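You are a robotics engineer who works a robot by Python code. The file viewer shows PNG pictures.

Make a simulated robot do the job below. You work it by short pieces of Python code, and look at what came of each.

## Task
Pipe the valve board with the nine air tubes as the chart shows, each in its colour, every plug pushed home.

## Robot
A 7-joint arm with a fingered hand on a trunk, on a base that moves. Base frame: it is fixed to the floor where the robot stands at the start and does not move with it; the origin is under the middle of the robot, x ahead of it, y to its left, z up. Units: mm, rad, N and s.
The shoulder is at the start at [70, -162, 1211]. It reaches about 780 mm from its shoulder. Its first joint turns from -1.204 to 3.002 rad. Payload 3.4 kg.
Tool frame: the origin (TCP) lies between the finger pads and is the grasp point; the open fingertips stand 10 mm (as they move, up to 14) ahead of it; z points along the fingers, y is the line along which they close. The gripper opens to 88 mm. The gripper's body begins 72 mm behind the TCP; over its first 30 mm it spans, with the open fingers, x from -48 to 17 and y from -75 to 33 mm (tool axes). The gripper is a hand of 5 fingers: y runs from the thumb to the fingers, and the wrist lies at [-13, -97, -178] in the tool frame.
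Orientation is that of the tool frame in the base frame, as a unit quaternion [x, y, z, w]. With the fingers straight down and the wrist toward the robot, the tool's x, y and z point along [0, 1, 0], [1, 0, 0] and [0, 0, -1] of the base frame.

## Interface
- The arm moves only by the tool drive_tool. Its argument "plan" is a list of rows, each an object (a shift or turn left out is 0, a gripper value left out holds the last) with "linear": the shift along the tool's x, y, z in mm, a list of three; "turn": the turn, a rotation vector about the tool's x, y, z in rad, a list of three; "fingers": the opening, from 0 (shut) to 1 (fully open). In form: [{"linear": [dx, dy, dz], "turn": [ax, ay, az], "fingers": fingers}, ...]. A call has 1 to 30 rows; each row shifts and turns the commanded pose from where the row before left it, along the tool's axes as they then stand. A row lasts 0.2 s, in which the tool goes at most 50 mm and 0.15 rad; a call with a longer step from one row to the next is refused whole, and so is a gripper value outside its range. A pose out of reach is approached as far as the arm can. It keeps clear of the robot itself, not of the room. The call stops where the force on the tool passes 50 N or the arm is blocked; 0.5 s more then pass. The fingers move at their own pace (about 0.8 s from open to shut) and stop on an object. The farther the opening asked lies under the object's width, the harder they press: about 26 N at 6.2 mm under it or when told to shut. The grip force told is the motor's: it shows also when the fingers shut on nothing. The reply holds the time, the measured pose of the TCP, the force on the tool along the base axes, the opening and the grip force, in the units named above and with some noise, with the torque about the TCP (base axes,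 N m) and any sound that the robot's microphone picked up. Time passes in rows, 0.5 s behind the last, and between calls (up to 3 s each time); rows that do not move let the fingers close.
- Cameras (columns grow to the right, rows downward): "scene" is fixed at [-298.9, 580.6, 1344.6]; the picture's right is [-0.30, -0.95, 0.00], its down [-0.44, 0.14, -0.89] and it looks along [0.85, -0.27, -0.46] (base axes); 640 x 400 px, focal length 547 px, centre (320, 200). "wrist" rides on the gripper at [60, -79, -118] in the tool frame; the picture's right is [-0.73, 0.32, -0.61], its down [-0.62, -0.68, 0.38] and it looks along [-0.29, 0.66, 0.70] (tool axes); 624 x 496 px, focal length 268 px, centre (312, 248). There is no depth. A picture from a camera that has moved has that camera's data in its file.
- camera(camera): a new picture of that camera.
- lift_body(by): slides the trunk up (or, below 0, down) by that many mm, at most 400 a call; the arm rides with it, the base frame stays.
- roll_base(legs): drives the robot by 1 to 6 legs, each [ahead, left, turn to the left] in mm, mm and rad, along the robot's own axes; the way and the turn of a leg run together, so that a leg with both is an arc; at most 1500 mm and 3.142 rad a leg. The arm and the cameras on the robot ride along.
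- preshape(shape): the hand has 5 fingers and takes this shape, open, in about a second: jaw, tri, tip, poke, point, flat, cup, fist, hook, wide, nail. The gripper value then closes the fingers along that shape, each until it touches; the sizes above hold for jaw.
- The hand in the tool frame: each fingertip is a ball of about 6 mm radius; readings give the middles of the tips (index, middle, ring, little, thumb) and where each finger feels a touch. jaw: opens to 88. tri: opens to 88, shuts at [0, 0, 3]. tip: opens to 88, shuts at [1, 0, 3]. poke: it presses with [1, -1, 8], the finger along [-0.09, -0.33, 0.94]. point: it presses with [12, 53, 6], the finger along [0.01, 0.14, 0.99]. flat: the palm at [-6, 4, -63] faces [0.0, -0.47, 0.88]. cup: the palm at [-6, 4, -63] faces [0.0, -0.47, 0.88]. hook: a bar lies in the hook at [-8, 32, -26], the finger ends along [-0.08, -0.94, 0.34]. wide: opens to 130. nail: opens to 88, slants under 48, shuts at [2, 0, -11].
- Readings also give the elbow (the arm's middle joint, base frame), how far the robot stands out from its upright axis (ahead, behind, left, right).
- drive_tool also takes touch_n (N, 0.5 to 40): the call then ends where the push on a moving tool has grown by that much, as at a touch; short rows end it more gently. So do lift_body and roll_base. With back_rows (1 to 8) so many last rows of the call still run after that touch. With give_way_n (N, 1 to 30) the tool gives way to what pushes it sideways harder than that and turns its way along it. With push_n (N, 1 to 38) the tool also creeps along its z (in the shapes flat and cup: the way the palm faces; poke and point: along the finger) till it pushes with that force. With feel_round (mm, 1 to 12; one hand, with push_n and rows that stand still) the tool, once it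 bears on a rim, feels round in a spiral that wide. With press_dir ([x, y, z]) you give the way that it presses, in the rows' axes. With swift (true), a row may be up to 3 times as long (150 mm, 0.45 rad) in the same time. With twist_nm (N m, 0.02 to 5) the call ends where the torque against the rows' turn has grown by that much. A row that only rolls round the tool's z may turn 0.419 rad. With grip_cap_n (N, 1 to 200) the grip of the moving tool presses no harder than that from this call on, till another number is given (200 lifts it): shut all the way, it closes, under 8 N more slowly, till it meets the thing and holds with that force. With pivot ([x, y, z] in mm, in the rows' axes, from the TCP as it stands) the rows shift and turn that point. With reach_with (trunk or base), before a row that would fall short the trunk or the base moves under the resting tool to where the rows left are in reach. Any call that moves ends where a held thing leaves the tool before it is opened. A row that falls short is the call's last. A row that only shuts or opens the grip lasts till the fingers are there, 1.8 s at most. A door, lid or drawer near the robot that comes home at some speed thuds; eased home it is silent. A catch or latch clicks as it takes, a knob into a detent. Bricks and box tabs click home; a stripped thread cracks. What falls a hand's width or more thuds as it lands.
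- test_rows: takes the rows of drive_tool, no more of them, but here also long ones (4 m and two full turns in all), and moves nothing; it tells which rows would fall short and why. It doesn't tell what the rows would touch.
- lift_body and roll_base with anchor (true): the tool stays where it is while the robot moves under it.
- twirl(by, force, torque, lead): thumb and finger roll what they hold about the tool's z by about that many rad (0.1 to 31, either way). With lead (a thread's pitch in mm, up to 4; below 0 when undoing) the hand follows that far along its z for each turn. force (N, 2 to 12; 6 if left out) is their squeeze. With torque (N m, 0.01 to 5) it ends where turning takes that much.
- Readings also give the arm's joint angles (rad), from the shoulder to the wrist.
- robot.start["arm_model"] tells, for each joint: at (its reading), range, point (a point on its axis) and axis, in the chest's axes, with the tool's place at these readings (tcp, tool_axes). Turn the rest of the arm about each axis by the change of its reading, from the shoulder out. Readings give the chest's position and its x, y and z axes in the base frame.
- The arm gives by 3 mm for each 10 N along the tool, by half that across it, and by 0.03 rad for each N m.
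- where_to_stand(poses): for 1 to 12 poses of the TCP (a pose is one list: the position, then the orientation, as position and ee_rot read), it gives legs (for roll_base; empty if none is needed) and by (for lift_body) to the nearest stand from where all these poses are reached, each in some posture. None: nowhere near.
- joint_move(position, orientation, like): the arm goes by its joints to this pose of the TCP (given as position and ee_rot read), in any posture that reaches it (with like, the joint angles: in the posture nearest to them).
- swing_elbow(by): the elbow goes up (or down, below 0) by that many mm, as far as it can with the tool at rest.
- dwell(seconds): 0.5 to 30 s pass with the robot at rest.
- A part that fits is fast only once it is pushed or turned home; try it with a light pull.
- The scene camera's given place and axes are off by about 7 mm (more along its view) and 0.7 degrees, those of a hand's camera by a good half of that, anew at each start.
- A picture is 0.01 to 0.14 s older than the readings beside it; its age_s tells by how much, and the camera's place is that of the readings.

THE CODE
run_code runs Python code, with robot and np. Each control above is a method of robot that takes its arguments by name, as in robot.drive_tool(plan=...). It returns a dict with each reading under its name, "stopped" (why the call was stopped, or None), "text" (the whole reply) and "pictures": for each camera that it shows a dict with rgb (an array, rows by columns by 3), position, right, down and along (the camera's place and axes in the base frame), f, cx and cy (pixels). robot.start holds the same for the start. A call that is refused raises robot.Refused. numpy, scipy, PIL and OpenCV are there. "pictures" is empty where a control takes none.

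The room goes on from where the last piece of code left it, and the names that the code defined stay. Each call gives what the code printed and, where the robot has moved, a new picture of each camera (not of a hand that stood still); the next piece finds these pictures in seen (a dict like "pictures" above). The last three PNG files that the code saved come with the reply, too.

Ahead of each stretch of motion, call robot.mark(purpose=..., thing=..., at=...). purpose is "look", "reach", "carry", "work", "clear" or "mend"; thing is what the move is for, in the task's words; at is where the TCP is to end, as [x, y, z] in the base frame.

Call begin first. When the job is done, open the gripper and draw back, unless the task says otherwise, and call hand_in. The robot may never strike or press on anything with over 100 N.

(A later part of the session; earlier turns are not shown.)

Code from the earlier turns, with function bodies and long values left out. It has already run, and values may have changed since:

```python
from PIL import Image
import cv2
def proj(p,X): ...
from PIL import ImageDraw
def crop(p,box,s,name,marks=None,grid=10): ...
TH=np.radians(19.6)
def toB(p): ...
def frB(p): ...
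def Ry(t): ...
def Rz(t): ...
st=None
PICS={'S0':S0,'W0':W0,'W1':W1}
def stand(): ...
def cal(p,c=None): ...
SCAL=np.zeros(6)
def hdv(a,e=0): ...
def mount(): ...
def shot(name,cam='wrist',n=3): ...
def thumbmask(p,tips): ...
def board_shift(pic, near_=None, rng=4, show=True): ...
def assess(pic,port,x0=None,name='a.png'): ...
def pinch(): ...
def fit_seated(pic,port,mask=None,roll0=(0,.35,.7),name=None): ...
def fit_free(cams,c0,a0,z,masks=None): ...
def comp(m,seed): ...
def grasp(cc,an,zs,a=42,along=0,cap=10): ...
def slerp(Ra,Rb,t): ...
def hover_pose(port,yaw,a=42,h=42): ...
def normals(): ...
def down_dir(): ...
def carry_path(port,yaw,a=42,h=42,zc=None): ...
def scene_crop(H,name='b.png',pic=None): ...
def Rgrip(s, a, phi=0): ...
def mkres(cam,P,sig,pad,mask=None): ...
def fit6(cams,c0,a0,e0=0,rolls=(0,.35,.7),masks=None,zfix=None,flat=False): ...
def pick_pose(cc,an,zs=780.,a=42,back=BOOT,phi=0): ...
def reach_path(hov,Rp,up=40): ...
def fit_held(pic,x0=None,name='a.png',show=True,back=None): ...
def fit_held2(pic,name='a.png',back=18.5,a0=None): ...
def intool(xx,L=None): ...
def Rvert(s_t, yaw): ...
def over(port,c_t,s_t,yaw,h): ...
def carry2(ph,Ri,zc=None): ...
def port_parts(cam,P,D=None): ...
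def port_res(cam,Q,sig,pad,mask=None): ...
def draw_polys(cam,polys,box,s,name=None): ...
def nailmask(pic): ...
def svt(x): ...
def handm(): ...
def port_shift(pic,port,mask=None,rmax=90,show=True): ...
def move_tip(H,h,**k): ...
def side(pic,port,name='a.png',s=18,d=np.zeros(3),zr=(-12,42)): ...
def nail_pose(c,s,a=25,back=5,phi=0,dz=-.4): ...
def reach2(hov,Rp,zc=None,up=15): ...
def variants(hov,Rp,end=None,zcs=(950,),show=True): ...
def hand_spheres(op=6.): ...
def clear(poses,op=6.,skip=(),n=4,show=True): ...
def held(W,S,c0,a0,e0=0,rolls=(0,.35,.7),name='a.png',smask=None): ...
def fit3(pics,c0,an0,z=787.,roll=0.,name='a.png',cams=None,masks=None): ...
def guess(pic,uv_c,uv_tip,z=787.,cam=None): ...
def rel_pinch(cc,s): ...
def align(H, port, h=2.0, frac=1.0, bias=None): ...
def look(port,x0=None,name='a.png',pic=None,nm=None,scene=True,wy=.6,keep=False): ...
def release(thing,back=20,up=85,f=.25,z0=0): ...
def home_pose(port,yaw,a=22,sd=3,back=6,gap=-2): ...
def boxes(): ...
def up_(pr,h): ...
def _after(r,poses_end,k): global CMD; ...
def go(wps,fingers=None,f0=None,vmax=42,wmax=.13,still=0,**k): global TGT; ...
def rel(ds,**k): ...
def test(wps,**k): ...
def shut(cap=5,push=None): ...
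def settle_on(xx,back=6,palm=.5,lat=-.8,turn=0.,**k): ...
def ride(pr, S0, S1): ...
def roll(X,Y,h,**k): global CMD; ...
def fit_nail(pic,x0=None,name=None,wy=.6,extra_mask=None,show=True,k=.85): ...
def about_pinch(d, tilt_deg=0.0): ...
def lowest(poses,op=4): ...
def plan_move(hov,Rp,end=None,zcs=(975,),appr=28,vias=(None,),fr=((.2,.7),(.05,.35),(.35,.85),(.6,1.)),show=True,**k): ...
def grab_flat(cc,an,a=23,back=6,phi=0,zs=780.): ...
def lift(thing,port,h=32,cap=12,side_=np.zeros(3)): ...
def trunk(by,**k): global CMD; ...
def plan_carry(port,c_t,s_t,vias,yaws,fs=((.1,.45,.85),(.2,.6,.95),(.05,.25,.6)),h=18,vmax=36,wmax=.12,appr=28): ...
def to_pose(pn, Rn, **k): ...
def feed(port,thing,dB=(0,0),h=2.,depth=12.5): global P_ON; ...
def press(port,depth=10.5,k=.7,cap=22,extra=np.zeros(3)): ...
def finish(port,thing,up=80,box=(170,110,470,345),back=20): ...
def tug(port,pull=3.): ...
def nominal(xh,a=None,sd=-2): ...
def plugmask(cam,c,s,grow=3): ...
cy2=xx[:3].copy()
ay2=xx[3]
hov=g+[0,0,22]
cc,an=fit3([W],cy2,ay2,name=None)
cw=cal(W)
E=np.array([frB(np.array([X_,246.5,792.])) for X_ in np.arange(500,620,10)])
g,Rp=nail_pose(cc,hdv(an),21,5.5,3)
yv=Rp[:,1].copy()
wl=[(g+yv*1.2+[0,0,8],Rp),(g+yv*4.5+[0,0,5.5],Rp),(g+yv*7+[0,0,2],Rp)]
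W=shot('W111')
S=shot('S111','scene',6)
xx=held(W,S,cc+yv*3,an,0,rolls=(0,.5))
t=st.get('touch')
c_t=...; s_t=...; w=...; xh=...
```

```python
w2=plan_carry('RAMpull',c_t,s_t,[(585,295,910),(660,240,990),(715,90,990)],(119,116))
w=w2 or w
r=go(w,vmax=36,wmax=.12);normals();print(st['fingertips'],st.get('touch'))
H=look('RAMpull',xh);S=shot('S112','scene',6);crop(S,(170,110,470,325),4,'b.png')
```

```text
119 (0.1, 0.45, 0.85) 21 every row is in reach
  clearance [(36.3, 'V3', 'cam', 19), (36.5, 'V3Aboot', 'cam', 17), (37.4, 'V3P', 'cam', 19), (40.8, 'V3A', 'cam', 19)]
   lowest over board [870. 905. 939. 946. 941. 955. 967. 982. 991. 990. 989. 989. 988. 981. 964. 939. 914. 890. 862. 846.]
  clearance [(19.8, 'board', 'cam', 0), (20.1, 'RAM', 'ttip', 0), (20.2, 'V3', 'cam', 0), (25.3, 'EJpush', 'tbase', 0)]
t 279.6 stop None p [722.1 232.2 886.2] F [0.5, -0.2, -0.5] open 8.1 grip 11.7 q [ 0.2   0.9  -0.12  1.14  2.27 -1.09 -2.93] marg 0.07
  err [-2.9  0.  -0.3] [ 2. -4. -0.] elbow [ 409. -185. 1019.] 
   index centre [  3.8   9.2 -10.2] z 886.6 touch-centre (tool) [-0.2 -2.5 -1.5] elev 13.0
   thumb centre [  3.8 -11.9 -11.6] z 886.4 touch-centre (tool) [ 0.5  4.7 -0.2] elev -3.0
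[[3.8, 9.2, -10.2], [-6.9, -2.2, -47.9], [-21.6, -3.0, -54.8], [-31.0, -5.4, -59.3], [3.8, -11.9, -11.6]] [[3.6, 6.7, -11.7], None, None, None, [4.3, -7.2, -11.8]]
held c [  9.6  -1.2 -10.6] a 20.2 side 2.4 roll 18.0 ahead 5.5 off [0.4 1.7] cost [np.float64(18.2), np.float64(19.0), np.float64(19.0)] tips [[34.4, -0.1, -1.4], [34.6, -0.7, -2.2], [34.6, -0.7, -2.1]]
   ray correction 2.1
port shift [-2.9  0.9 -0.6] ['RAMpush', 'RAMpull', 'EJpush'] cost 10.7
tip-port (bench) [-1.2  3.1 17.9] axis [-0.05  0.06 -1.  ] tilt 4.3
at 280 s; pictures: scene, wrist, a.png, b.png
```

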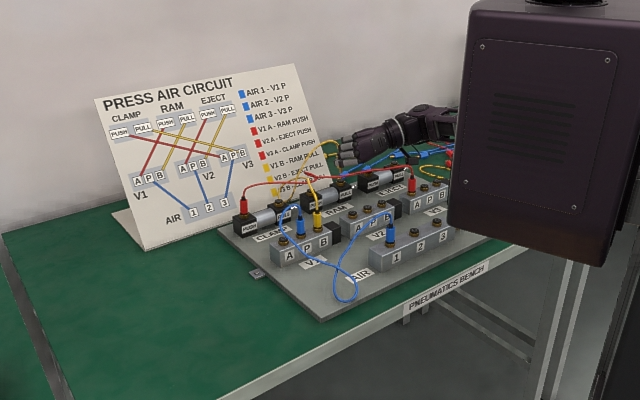

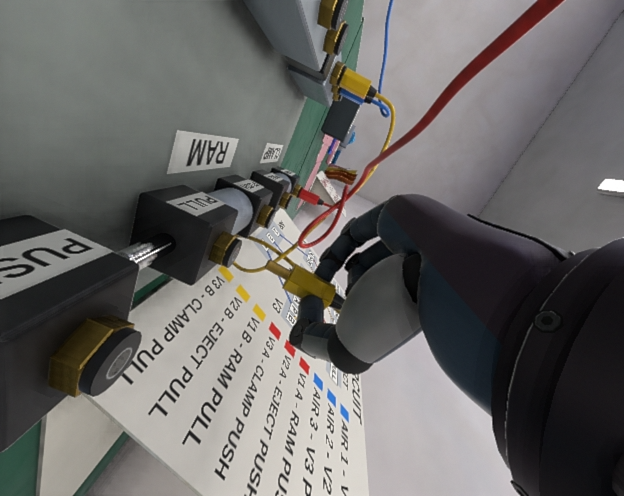

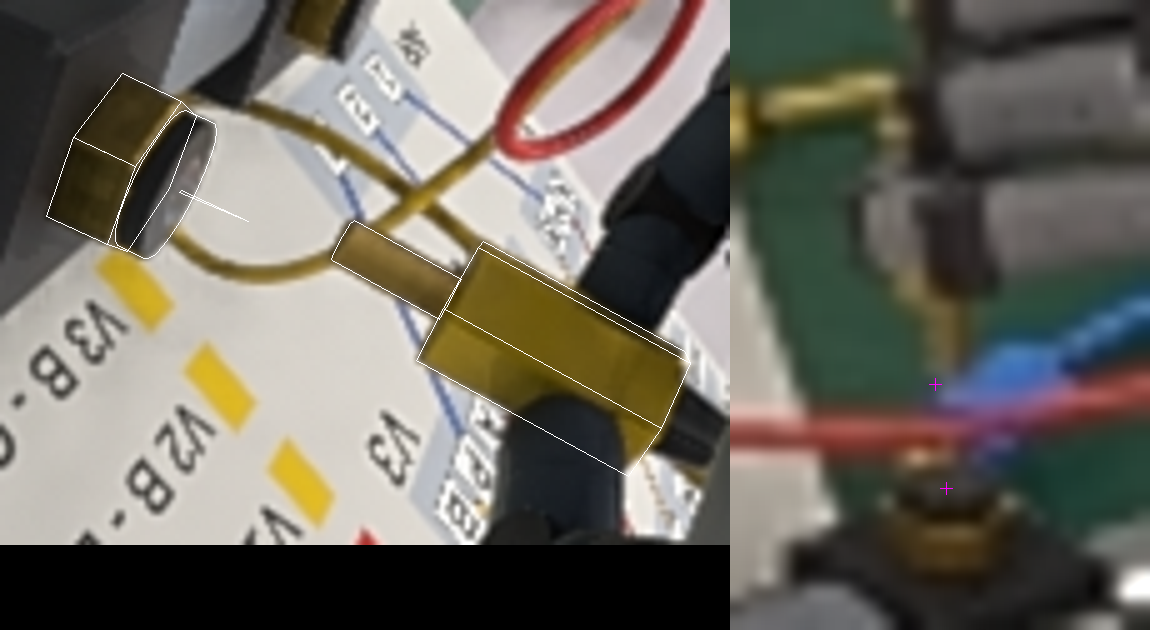

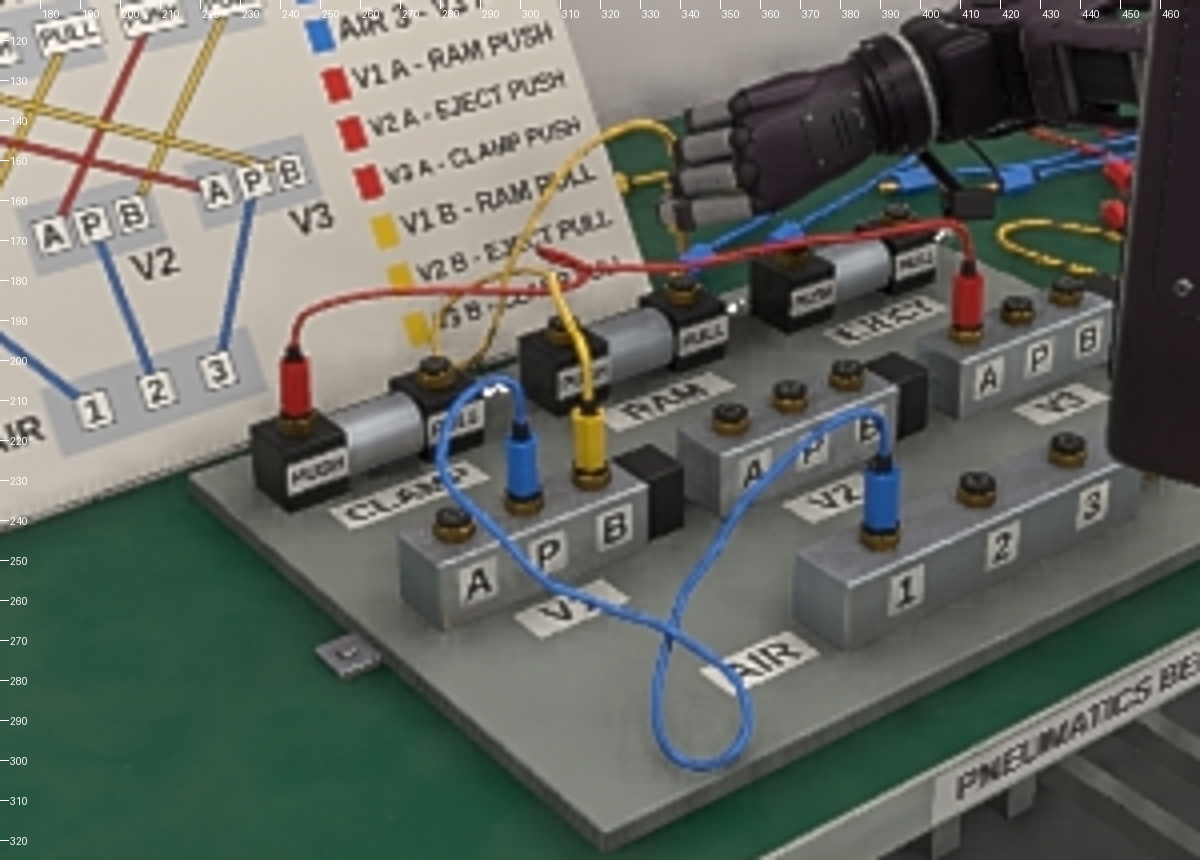

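```python
def nudge_x(x,t):
    x=x.copy();u=x[:3]-mount()['position'];x[:3]+=u/np.linalg.norm(u)*t;return x
H=look('RAMpull',nudge_x(H['x'],-1.5),pic=H['W'],keep=True,name=None)
pn,Rn=align(H,'RAMpull',2.,frac=.8);clear([(pn-[0,0,18],Rn)],op=0,skip=('RAMpull',))
if test([(pn,Rn),(pn-[0,0,28],Rn)],vmax=9):
    r=to_pose(pn,Rn,vmax=9,wmax=.08);print(st.get('touch'))
    H=look('RAMpull',H['x'],keep=True)
```

```text
port shift [-2.9  0.9 -0.6] ['RAMpush', 'RAMpull', 'EJpush'] cost 10.7
tip-port (bench) [-1.9  1.8 17.7] axis [-0.05  0.06 -1.  ] tilt 4.3
  clearance [(18.9, 'RAM', 'iDIP', 0), (19.6, 'V3', 'cam', 0), (23.4, 'board', 'cam', 0), (26.2, 'V3Aboot', 'cuff', 0)]
6 every row is in reach
t 280.8 stop None p [724.6 232.1 873.5] F [-0.1, 0.6, -0.5] open 8.0 grip 12.4 q [ 0.2   0.88 -0.12  1.12  2.23 -1.08 -2.99] marg 0.01
  err [ 0.8 -0.1  2.8] [-2.  2.  1.] elbow [ 409. -183. 1015.] 
[[3.3, 6.3, -10.8], None, None, None, [3.7, -7.2, -11.5]]
port shift [-1.2  1.   1.5] ['RAMpush', 'RAMpull', 'EJpush'] cost 11.5
tip-port (bench) [-0.1 -0.8  2.8] axis [-0.01  0.01 -1.  ] tilt 0.9
at 281 s; pictures: scene, wrist, a.png
```

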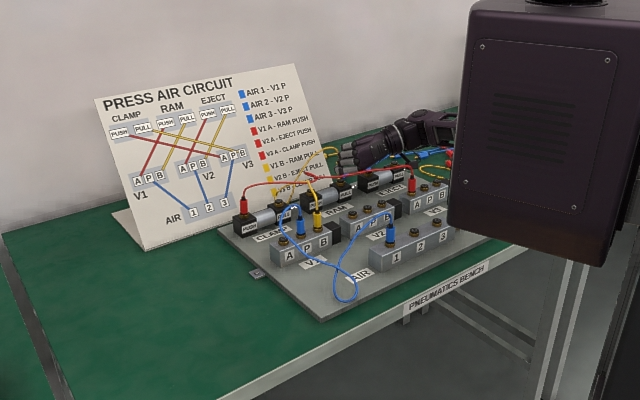

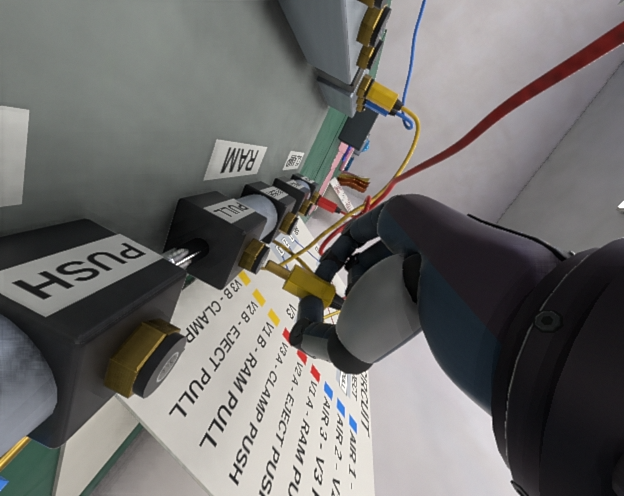

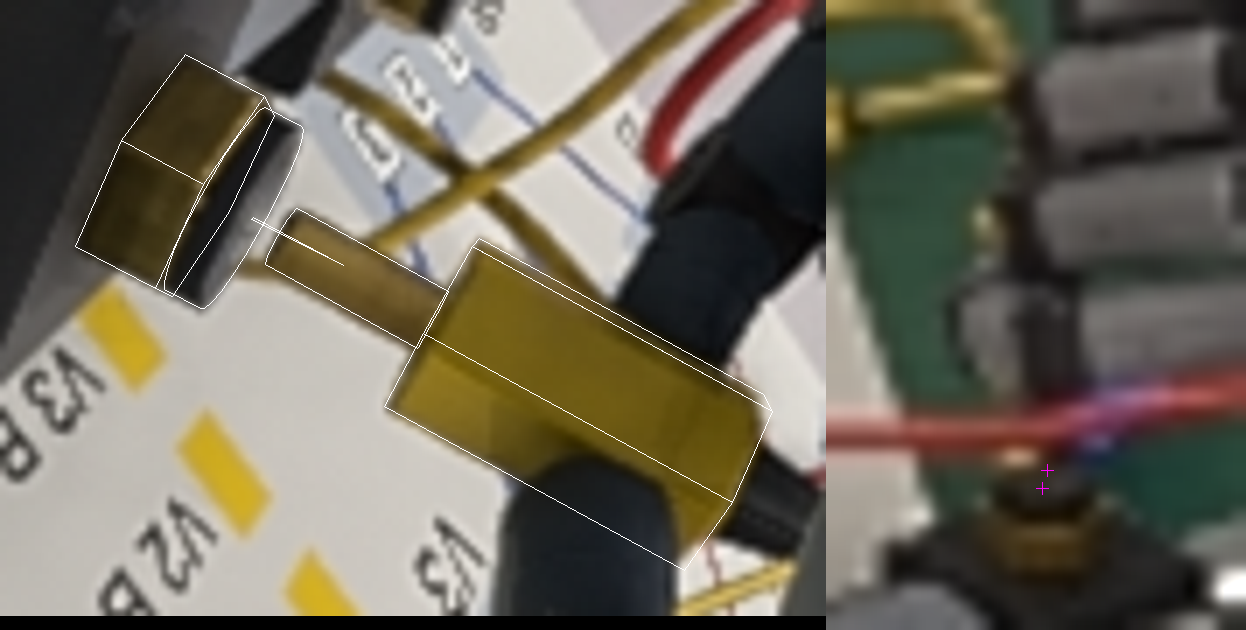

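```python
i0=feed('RAMpull',"yellow tube's second plug into RAM PULL",(0,.6),h=2.8)
```

```text
t 282.6 stop stopped in row 6: the force on the tool changed by as much as was asked; the commanded pose now lies on the row's line, as far along as the tool got p [725.3 232.1 863.3] F [-1.3, -1.9, 2.1] open 8.1 grip 11.7 q [ 0.22  0.84 -0.09  1.07  2.17 -1.11 -2.99] marg 0.01
  moved [  0.7   0.  -10.2] asked [ -0.2   0.6 -15.3]  [3.0, 9.0, -9.6] [3.7, -11.6, -12.7] 
   index centre [ 3.   9.  -9.6] z 863.6 touch-centre (tool) [ 0.7 -3.3 -1.9] elev 1.0
   thumb centre [  3.7 -11.6 -12.7] z 864.6 touch-centre (tool) [-0.8  3.4  1.3] elev 3.0
  drift [  0.9  -0.6 -10.2]
at 283 s; pictures: scene, wrist, a.png
```

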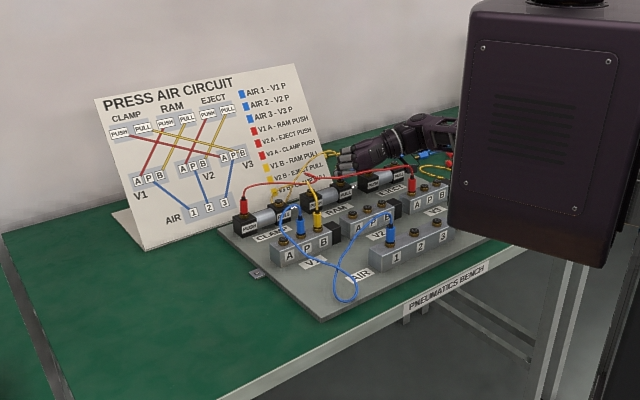

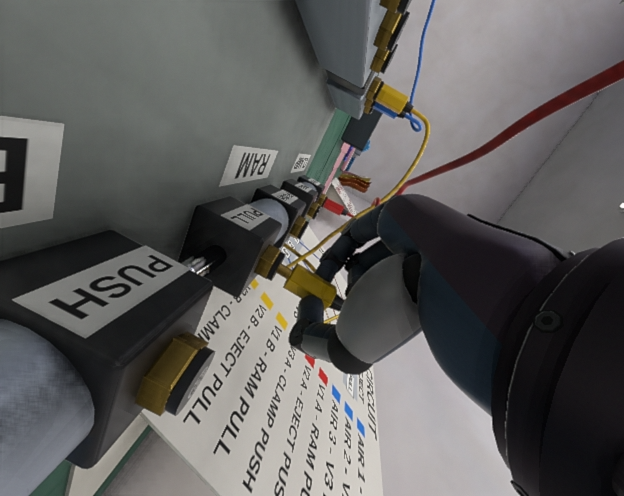

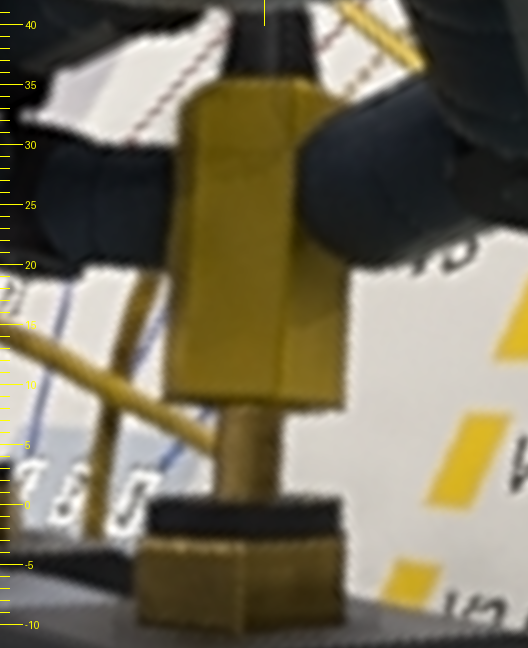

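```python
i0=press('RAMpull',depth=7.8+(20-st['force'][2])*.55,extra=np.array([-.4,-1.,0]))
```

```text
t 283.7 stop None p [724.7 231.  852.6] F [-0.1, 0.4, 16.6] open 8.8 grip 21.5 q [ 0.24  0.72  0.1   1.01  1.98 -1.23 -2.99] marg 0.01
  moved [ -0.6  -1.1 -10.7] asked [ -1.   -0.6 -17.6]  [2.7, 9.1, -11.5] [0.7, -11.5, -11.7] snap
   index centre [  2.7   9.1 -11.5] z 853.8 touch-centre (tool) [ 0.  -2.8 -0.2] elev 3.0
   thumb centre [  0.7 -11.5 -11.7] z 856.2 touch-centre (tool) [ 0.4  3.9 -0.2] elev -6.0
at 284 s; pictures: scene, wrist, a.png
```

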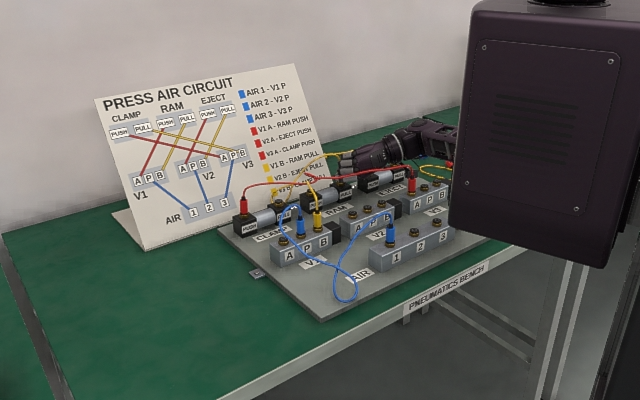

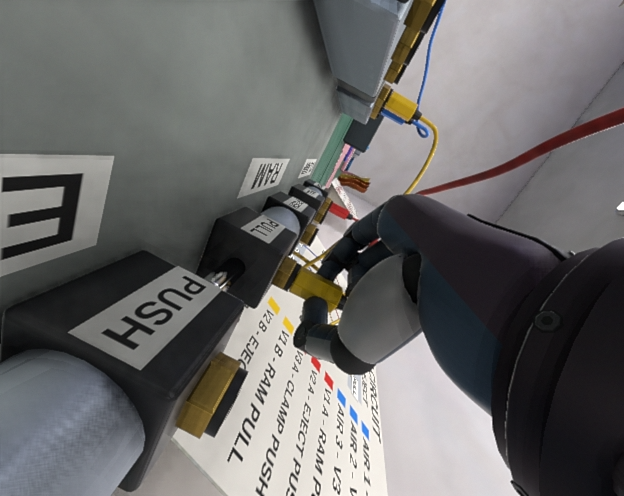

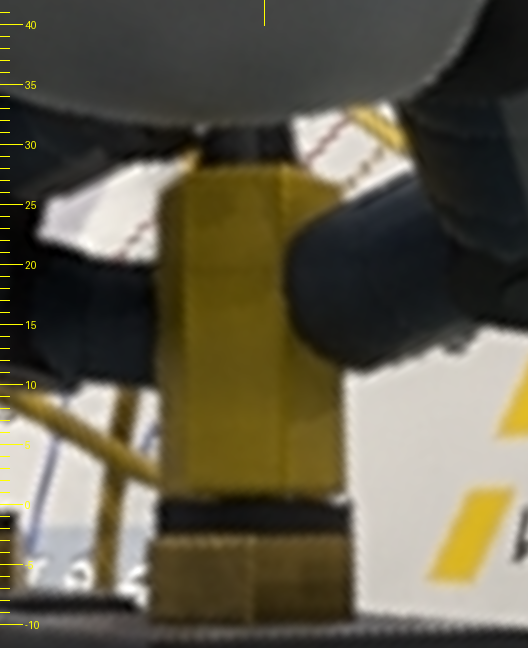

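```python
W,S=finish('RAMpull',"yellow tube's second plug in RAM PULL",up=95,back=15,box=(190,110,470,325))
```

```text
t 284.6 stop None p [723.7 230.6 854.2] F [-0.3, 0.0, 2.6] open 8.6 grip 21.8 q [ 0.22  0.73  0.1   1.04  1.97 -1.23 -2.96] marg 0.04
  moved [-1.  -0.4  1.6] asked [-0.   0.1  9.2]  [2.7, 9.1, -11.5] [3.1, -11.3, -11.9] 
t 285.3 stop None p [724.5 232.  855.4] F [-0.2, -0.9, 0.7] open 7.7 grip 10.9 q [ 0.22  0.73  0.1   1.05  1.97 -1.22 -2.96] marg 0.04
  moved [0.8 1.4 1.2] asked [0.  0.  2.7]  [5.2, 9.5, -9.4] [3.3, -12.0, -10.9] 
t 287.8 stop None p [711.8 218.3 951.3] F [0.1, 0.5, -0.9] open 22.6 grip 0.0 q [ 0.07  0.87  0.23  1.43  1.99 -1.17 -2.64] marg 0.24
  moved [-12.7 -13.7  95.9] asked [-12.  -13.4  95. ]  [1.9, 16.8, -9.8] [2.4, -17.7, -12.3] 
None None
at 288 s; pictures: scene, wrist, a.png, b.png
```

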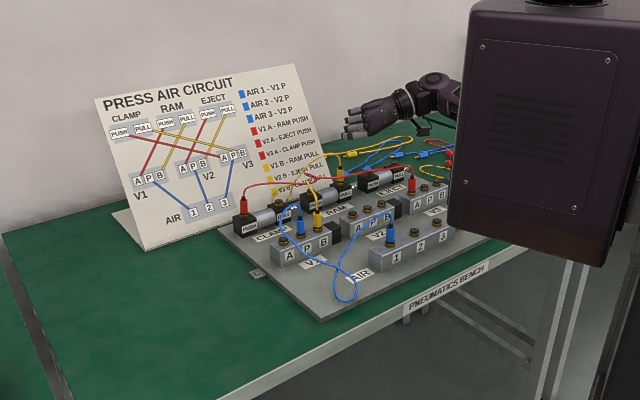

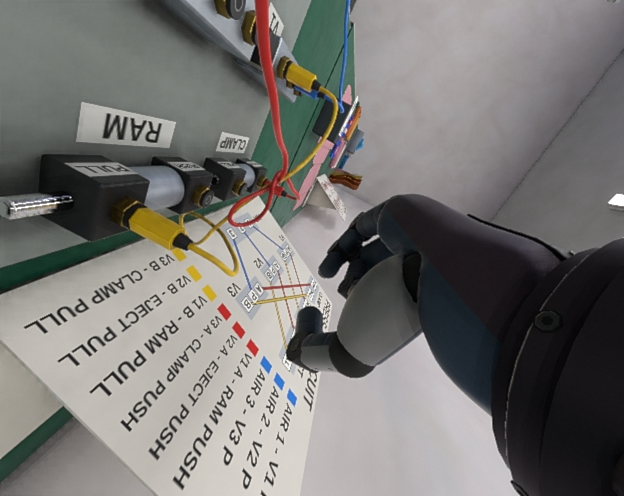

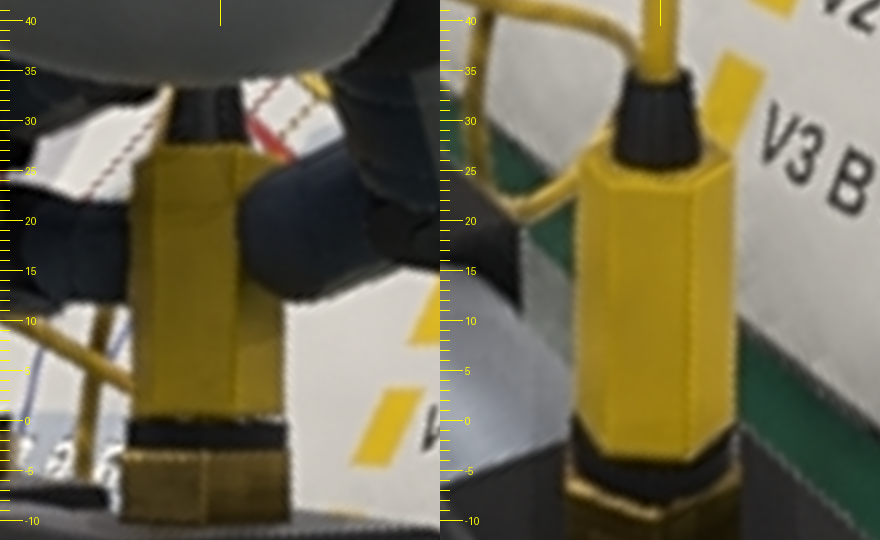

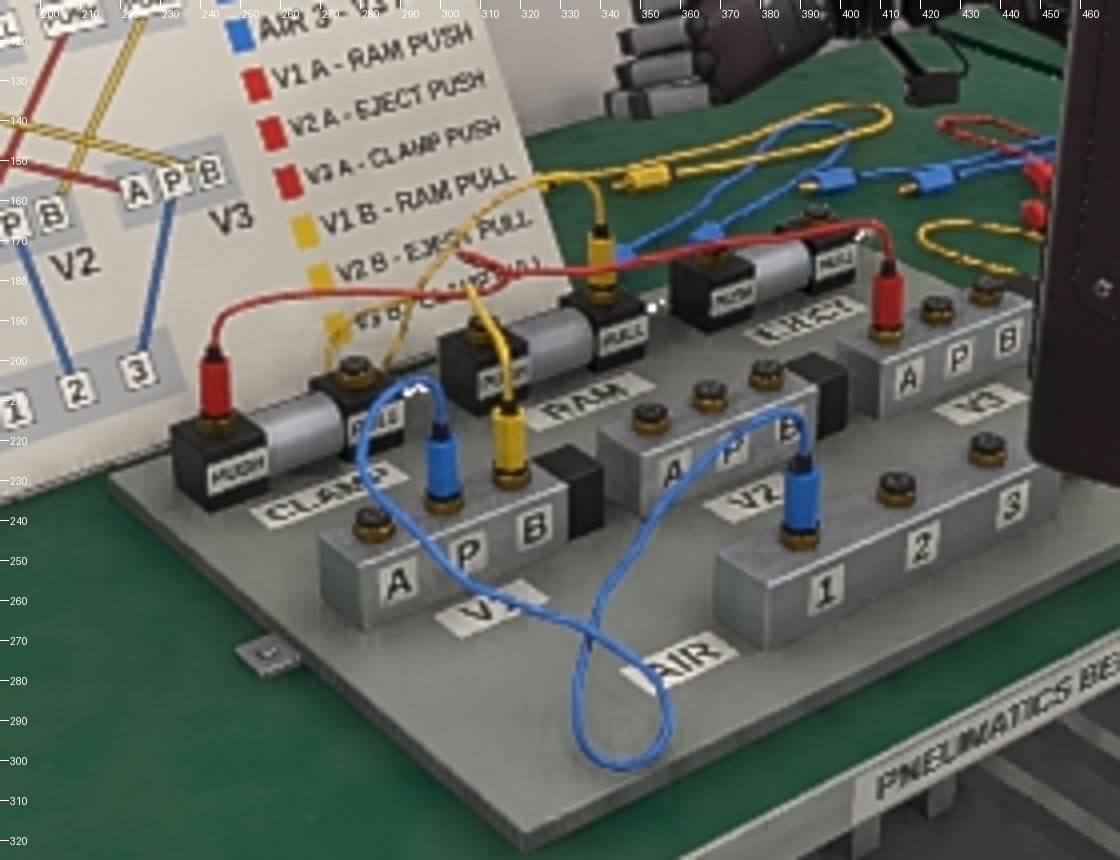

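```python
def orthoB(cam,X0,X1,Y0,Y1,z,s,name=None,g=50,marks=None):
    xs=X1-(np.arange(int((X1-X0)*s))+.5)/s;ys=Y1-(np.arange(int((Y1-Y0)*s))+.5)/s;Y,X=np.meshgrid(ys,xs)
    Pw=np.stack([X,Y,np.full_like(X,z)],-1)@Rz(TH).T;uv=proj(cam,Pw);uv[((Pw-cam['position'])@cam['along'])<=1]=-10
    im=Image.fromarray(cv2.remap(cam['rgb'],(uv[...,0]-.5).astype(np.float32),(uv[...,1]-.5).astype(np.float32),cv2.INTER_CUBIC));d=ImageDraw.Draw(im)
    for x_ in range(int(np.ceil(X0/g))*g,int(X1),g):
        d.text((2,(X1-x_)*s-5),str(x_),fill='white')
        for y_ in range(int(np.ceil(Y0/g))*g,int(Y1),g): d.ellipse([(Y1-y_)*s-1,(X1-x_)*s-1,(Y1-y_)*s+1,(X1-x_)*s+1],fill='white')
    for y_ in range(int(np.ceil(Y0/g))*g,int(Y1),g): d.text(((Y1-y_)*s-10,2),str(y_),fill='white')
    if marks is not None:
        for m in marks:
            x_=(Y1-m[1])*s;y_=(X1-m[0])*s;d.line([x_-6,y_,x_+6,y_],fill='magenta');d.line([x_,y_-6,x_,y_+6],fill='magenta')
    if name: im.save(name)
    return im
P0=frB(np.array([800,-350,787.]))
for k,pc in PICS.items():
    if isinstance(pc,dict) and 'rgb' in pc and pc['rgb'].shape[1]==624:
        c_=cal(pc);d=P0-c_['position'];uv=proj(c_,P0)
        if d@c_['along']>0 and 20<uv[0]<604 and 20<uv[1]<476: print(k,uv.round(),np.linalg.norm(d).round(),'elev',np.degrees(np.arcsin(-d[2]/np.linalg.norm(d))).round())
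print([k for k in PICS][:12])
Sg=PICS['S108'];crop(PICS['S107'],(315,120,545,225),6,'a.png');orthoB(cal(PICS['S107'],SCAL),400,1150,-680,-50,784,1.5,'b.png');
```

```text
W0 [203.  90.] 693.0 elev 36.0
W1 [203.  89.] 693.0 elev 36.0
W2 [362. 367.] 592.0 elev 43.0
['S0', 'W0', 'W1', 'W2', 'S2', 'W3', 'S3', 'W4', 'S4', 'W5', 'S5', 'W5b']
at 288 s; pictures: a.png, b.png
```

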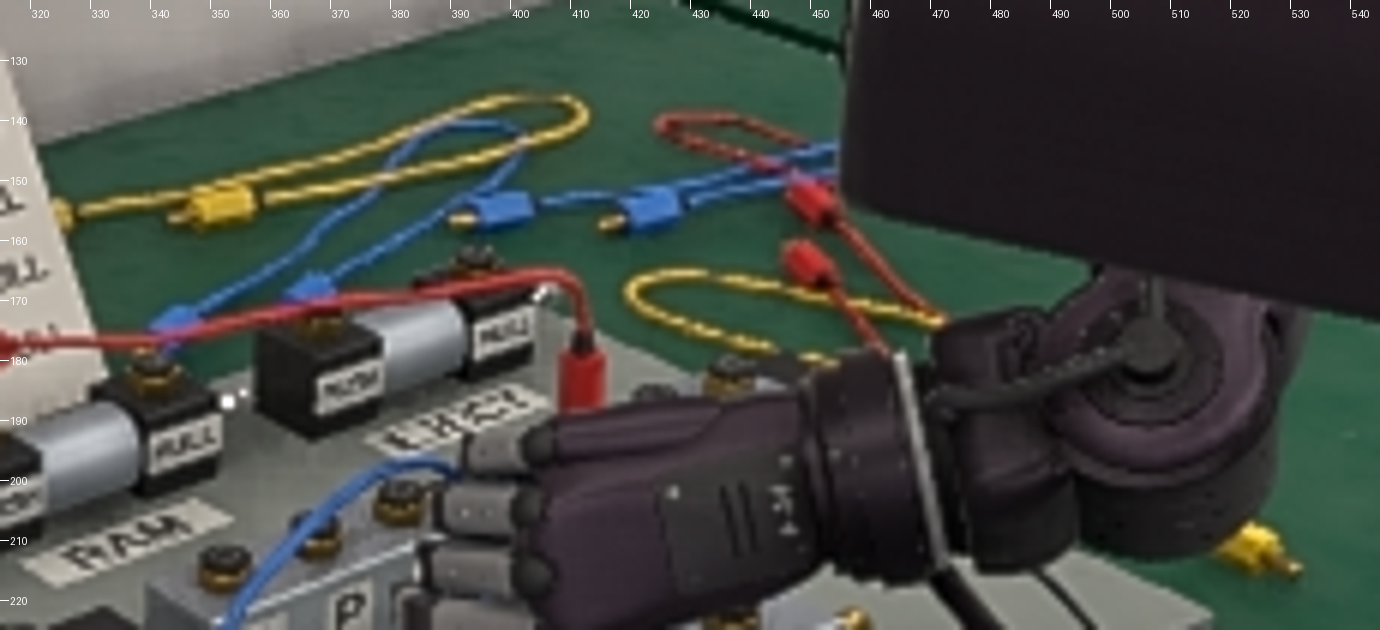

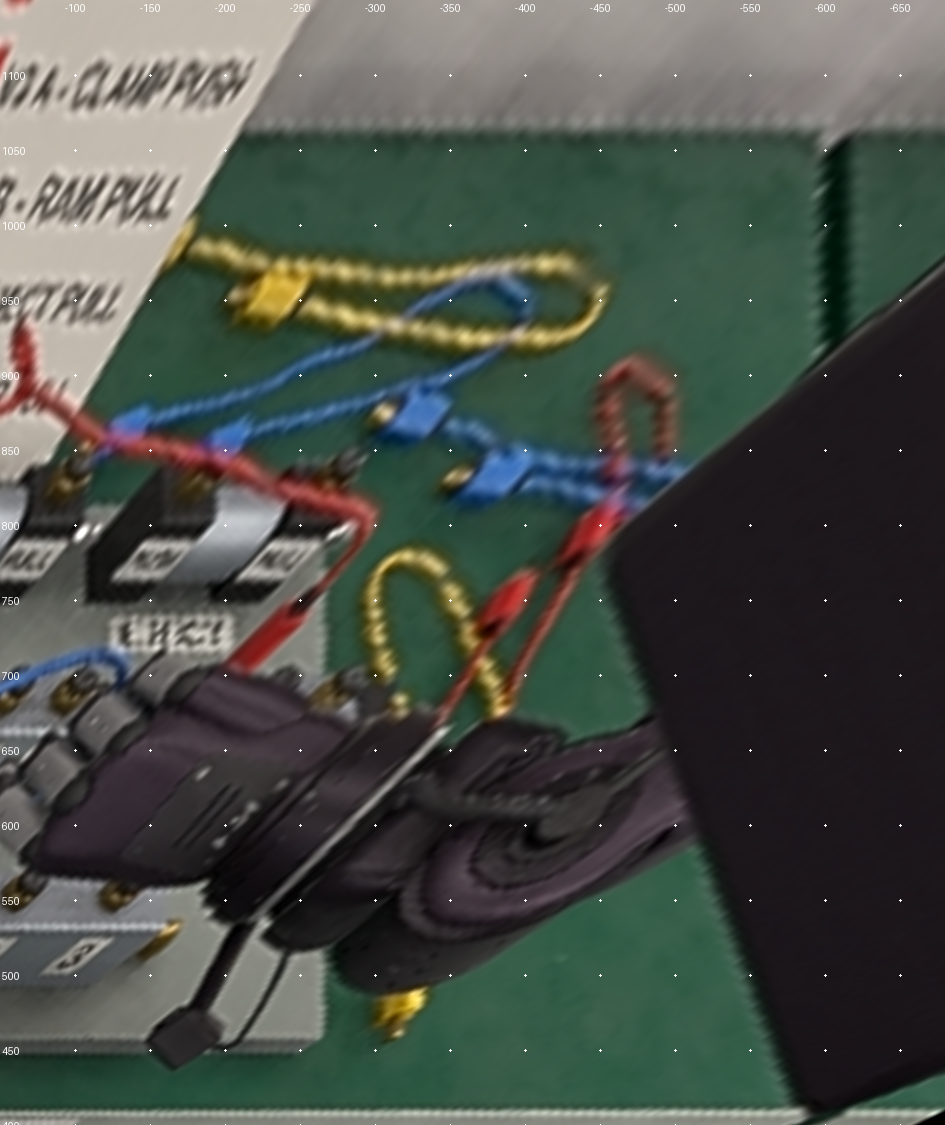

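```python
for k in ('S0','S2','S3'): print(k,PICS[k].get('reply',{}).get('time'))
crop(PICS['S0'],(315,115,560,235),6,'a.png')
orthoB(cal(PICS['W2']),400,1100,-680,-50,784,1.6,'b.png');orthoB(cal(PICS['W1']),400,1100,-680,-50,784,1.6,'c.png');
```

```text
S0 None
S2 3.4
S3 5.3
at 288 s; pictures: a.png, b.png, c.png
```

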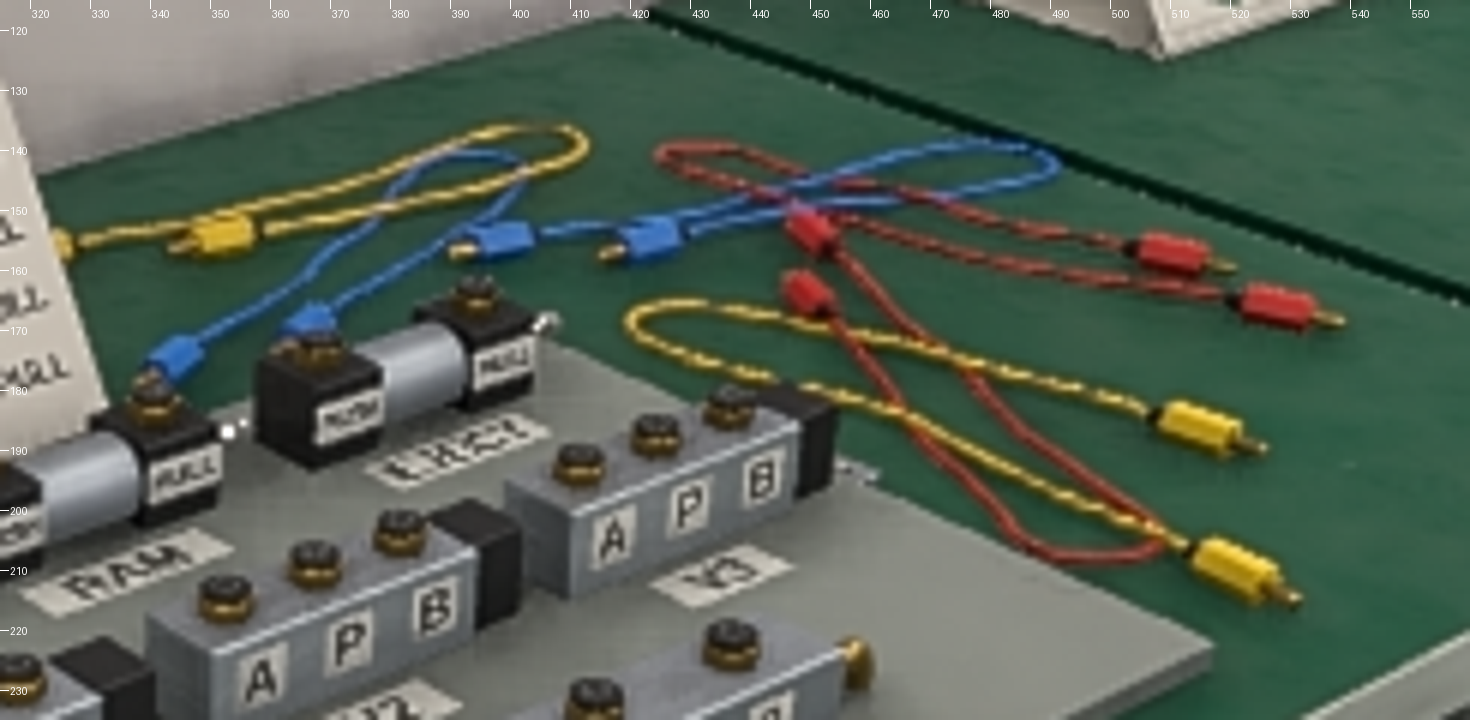

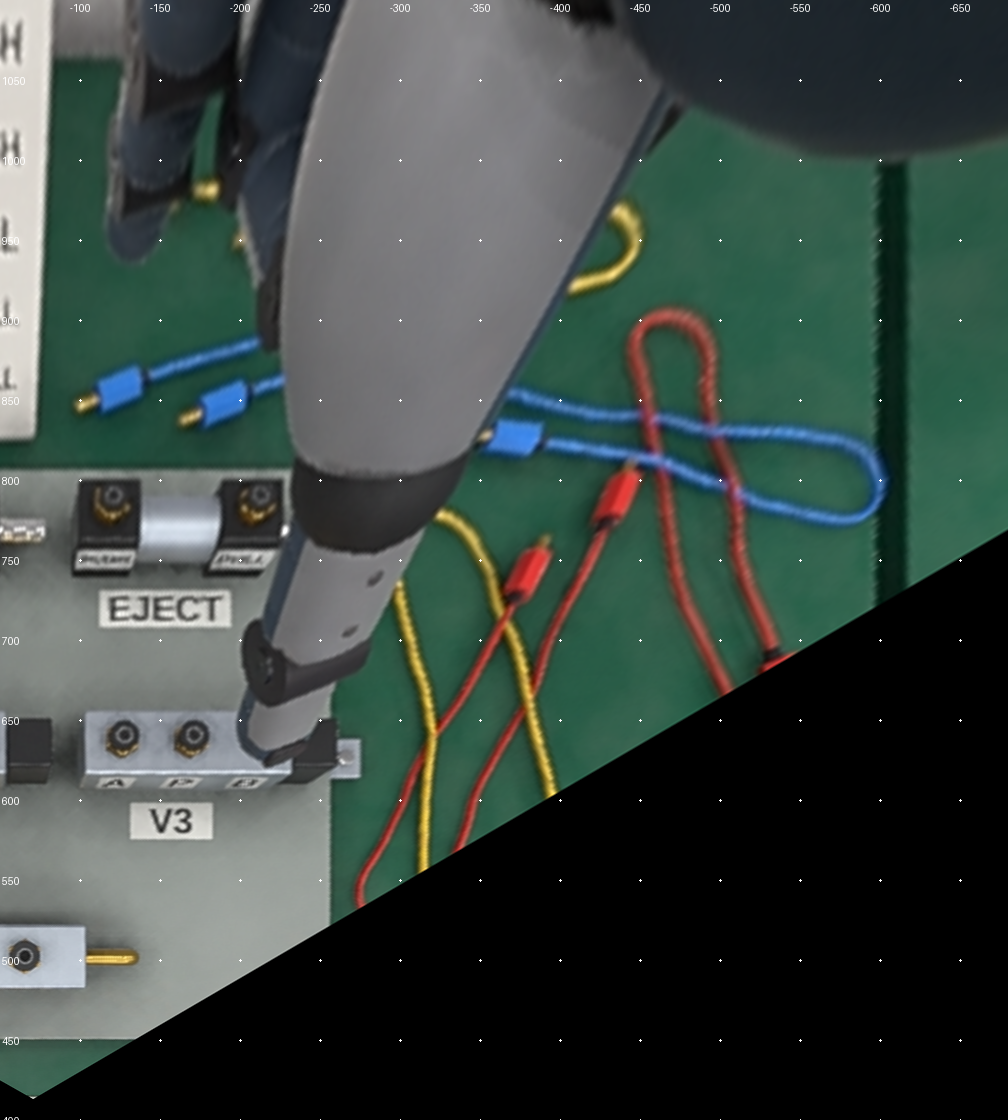

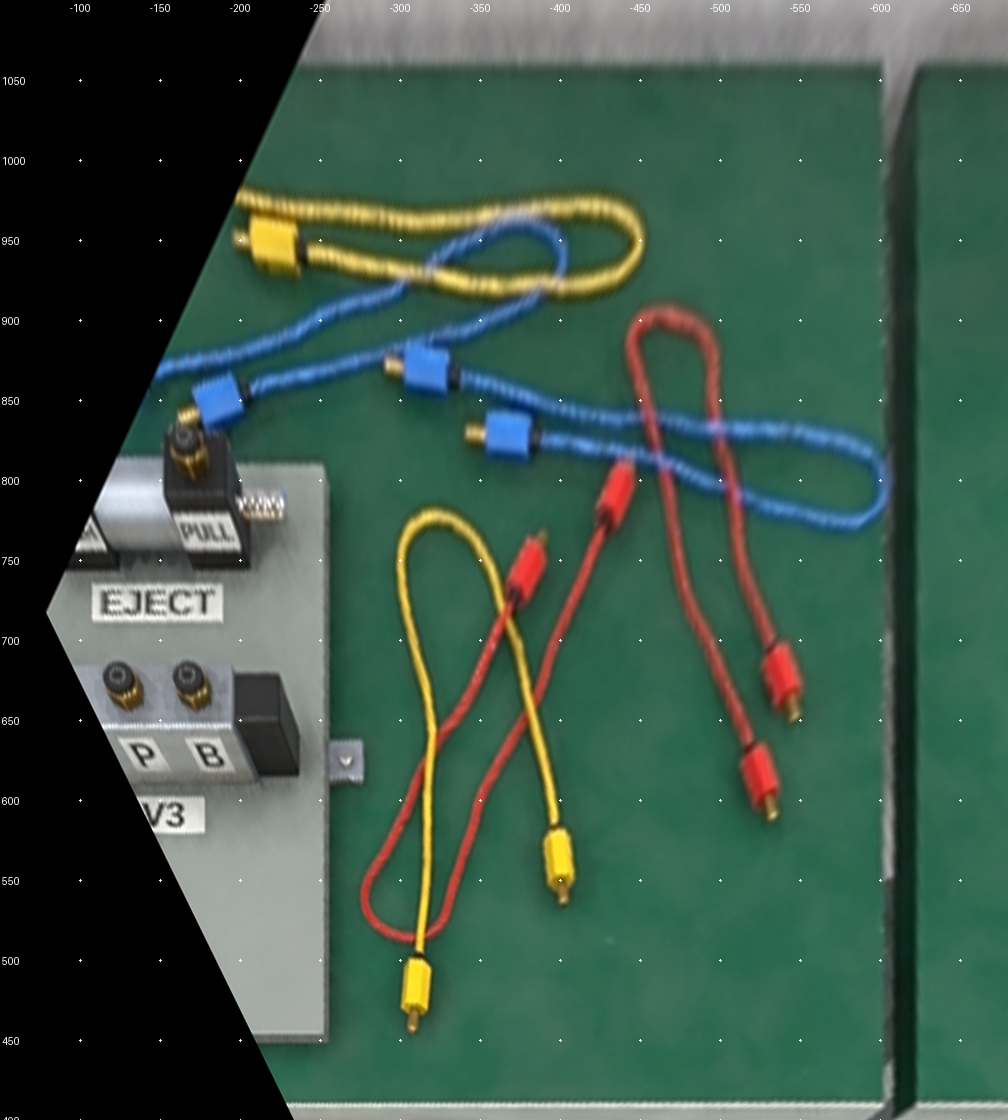

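```python
import inspect
names='upd,brief,pose,stand,shot,cal,mount,proj,ray,tri,crop,ortho,orthoB,tile,side,draw_plug,guess,fit3,fit6,held,fit_nail,svt,nailmask,look,align,move_tip,nudge_x,nominal,intool,Rvert,over,home_pose,nail_pose,Rgrip,hdv,slerp,path,rows_of,test,go,rel,shut,settle_on,rel_pinch,pinch,normals,grab_flat,lift,plan_move,variants,plan_carry,to_pose,about_pinch,feed,press,tug,release,finish,trunk,roll,ride,clear,lowest,boxes,hand_spheres,best,sols,shows,near,simj,search,up_,leg_to,toB,frB'.split(',')
S=shot('s.png','scene')
```

```text
at 288 s; pictures: none, as the robot has not moved
```

```python
print(stand())
```

```text
(np.float64(144.52071615091737), np.float64(146.50942837655865), np.float64(0.34391546660911143), 1201.3)
at 288 s; pictures: none, as the robot has not moved
```

```python
S=shot('s.png','scene',8)
orthoB(cal(S,SCAL),420,1060,-640,-80,784,1.8,'a.png')
crop(S,(380,100,640,300),5,'b.png')
```

```text
at 288 s; pictures: a.png, b.png
```

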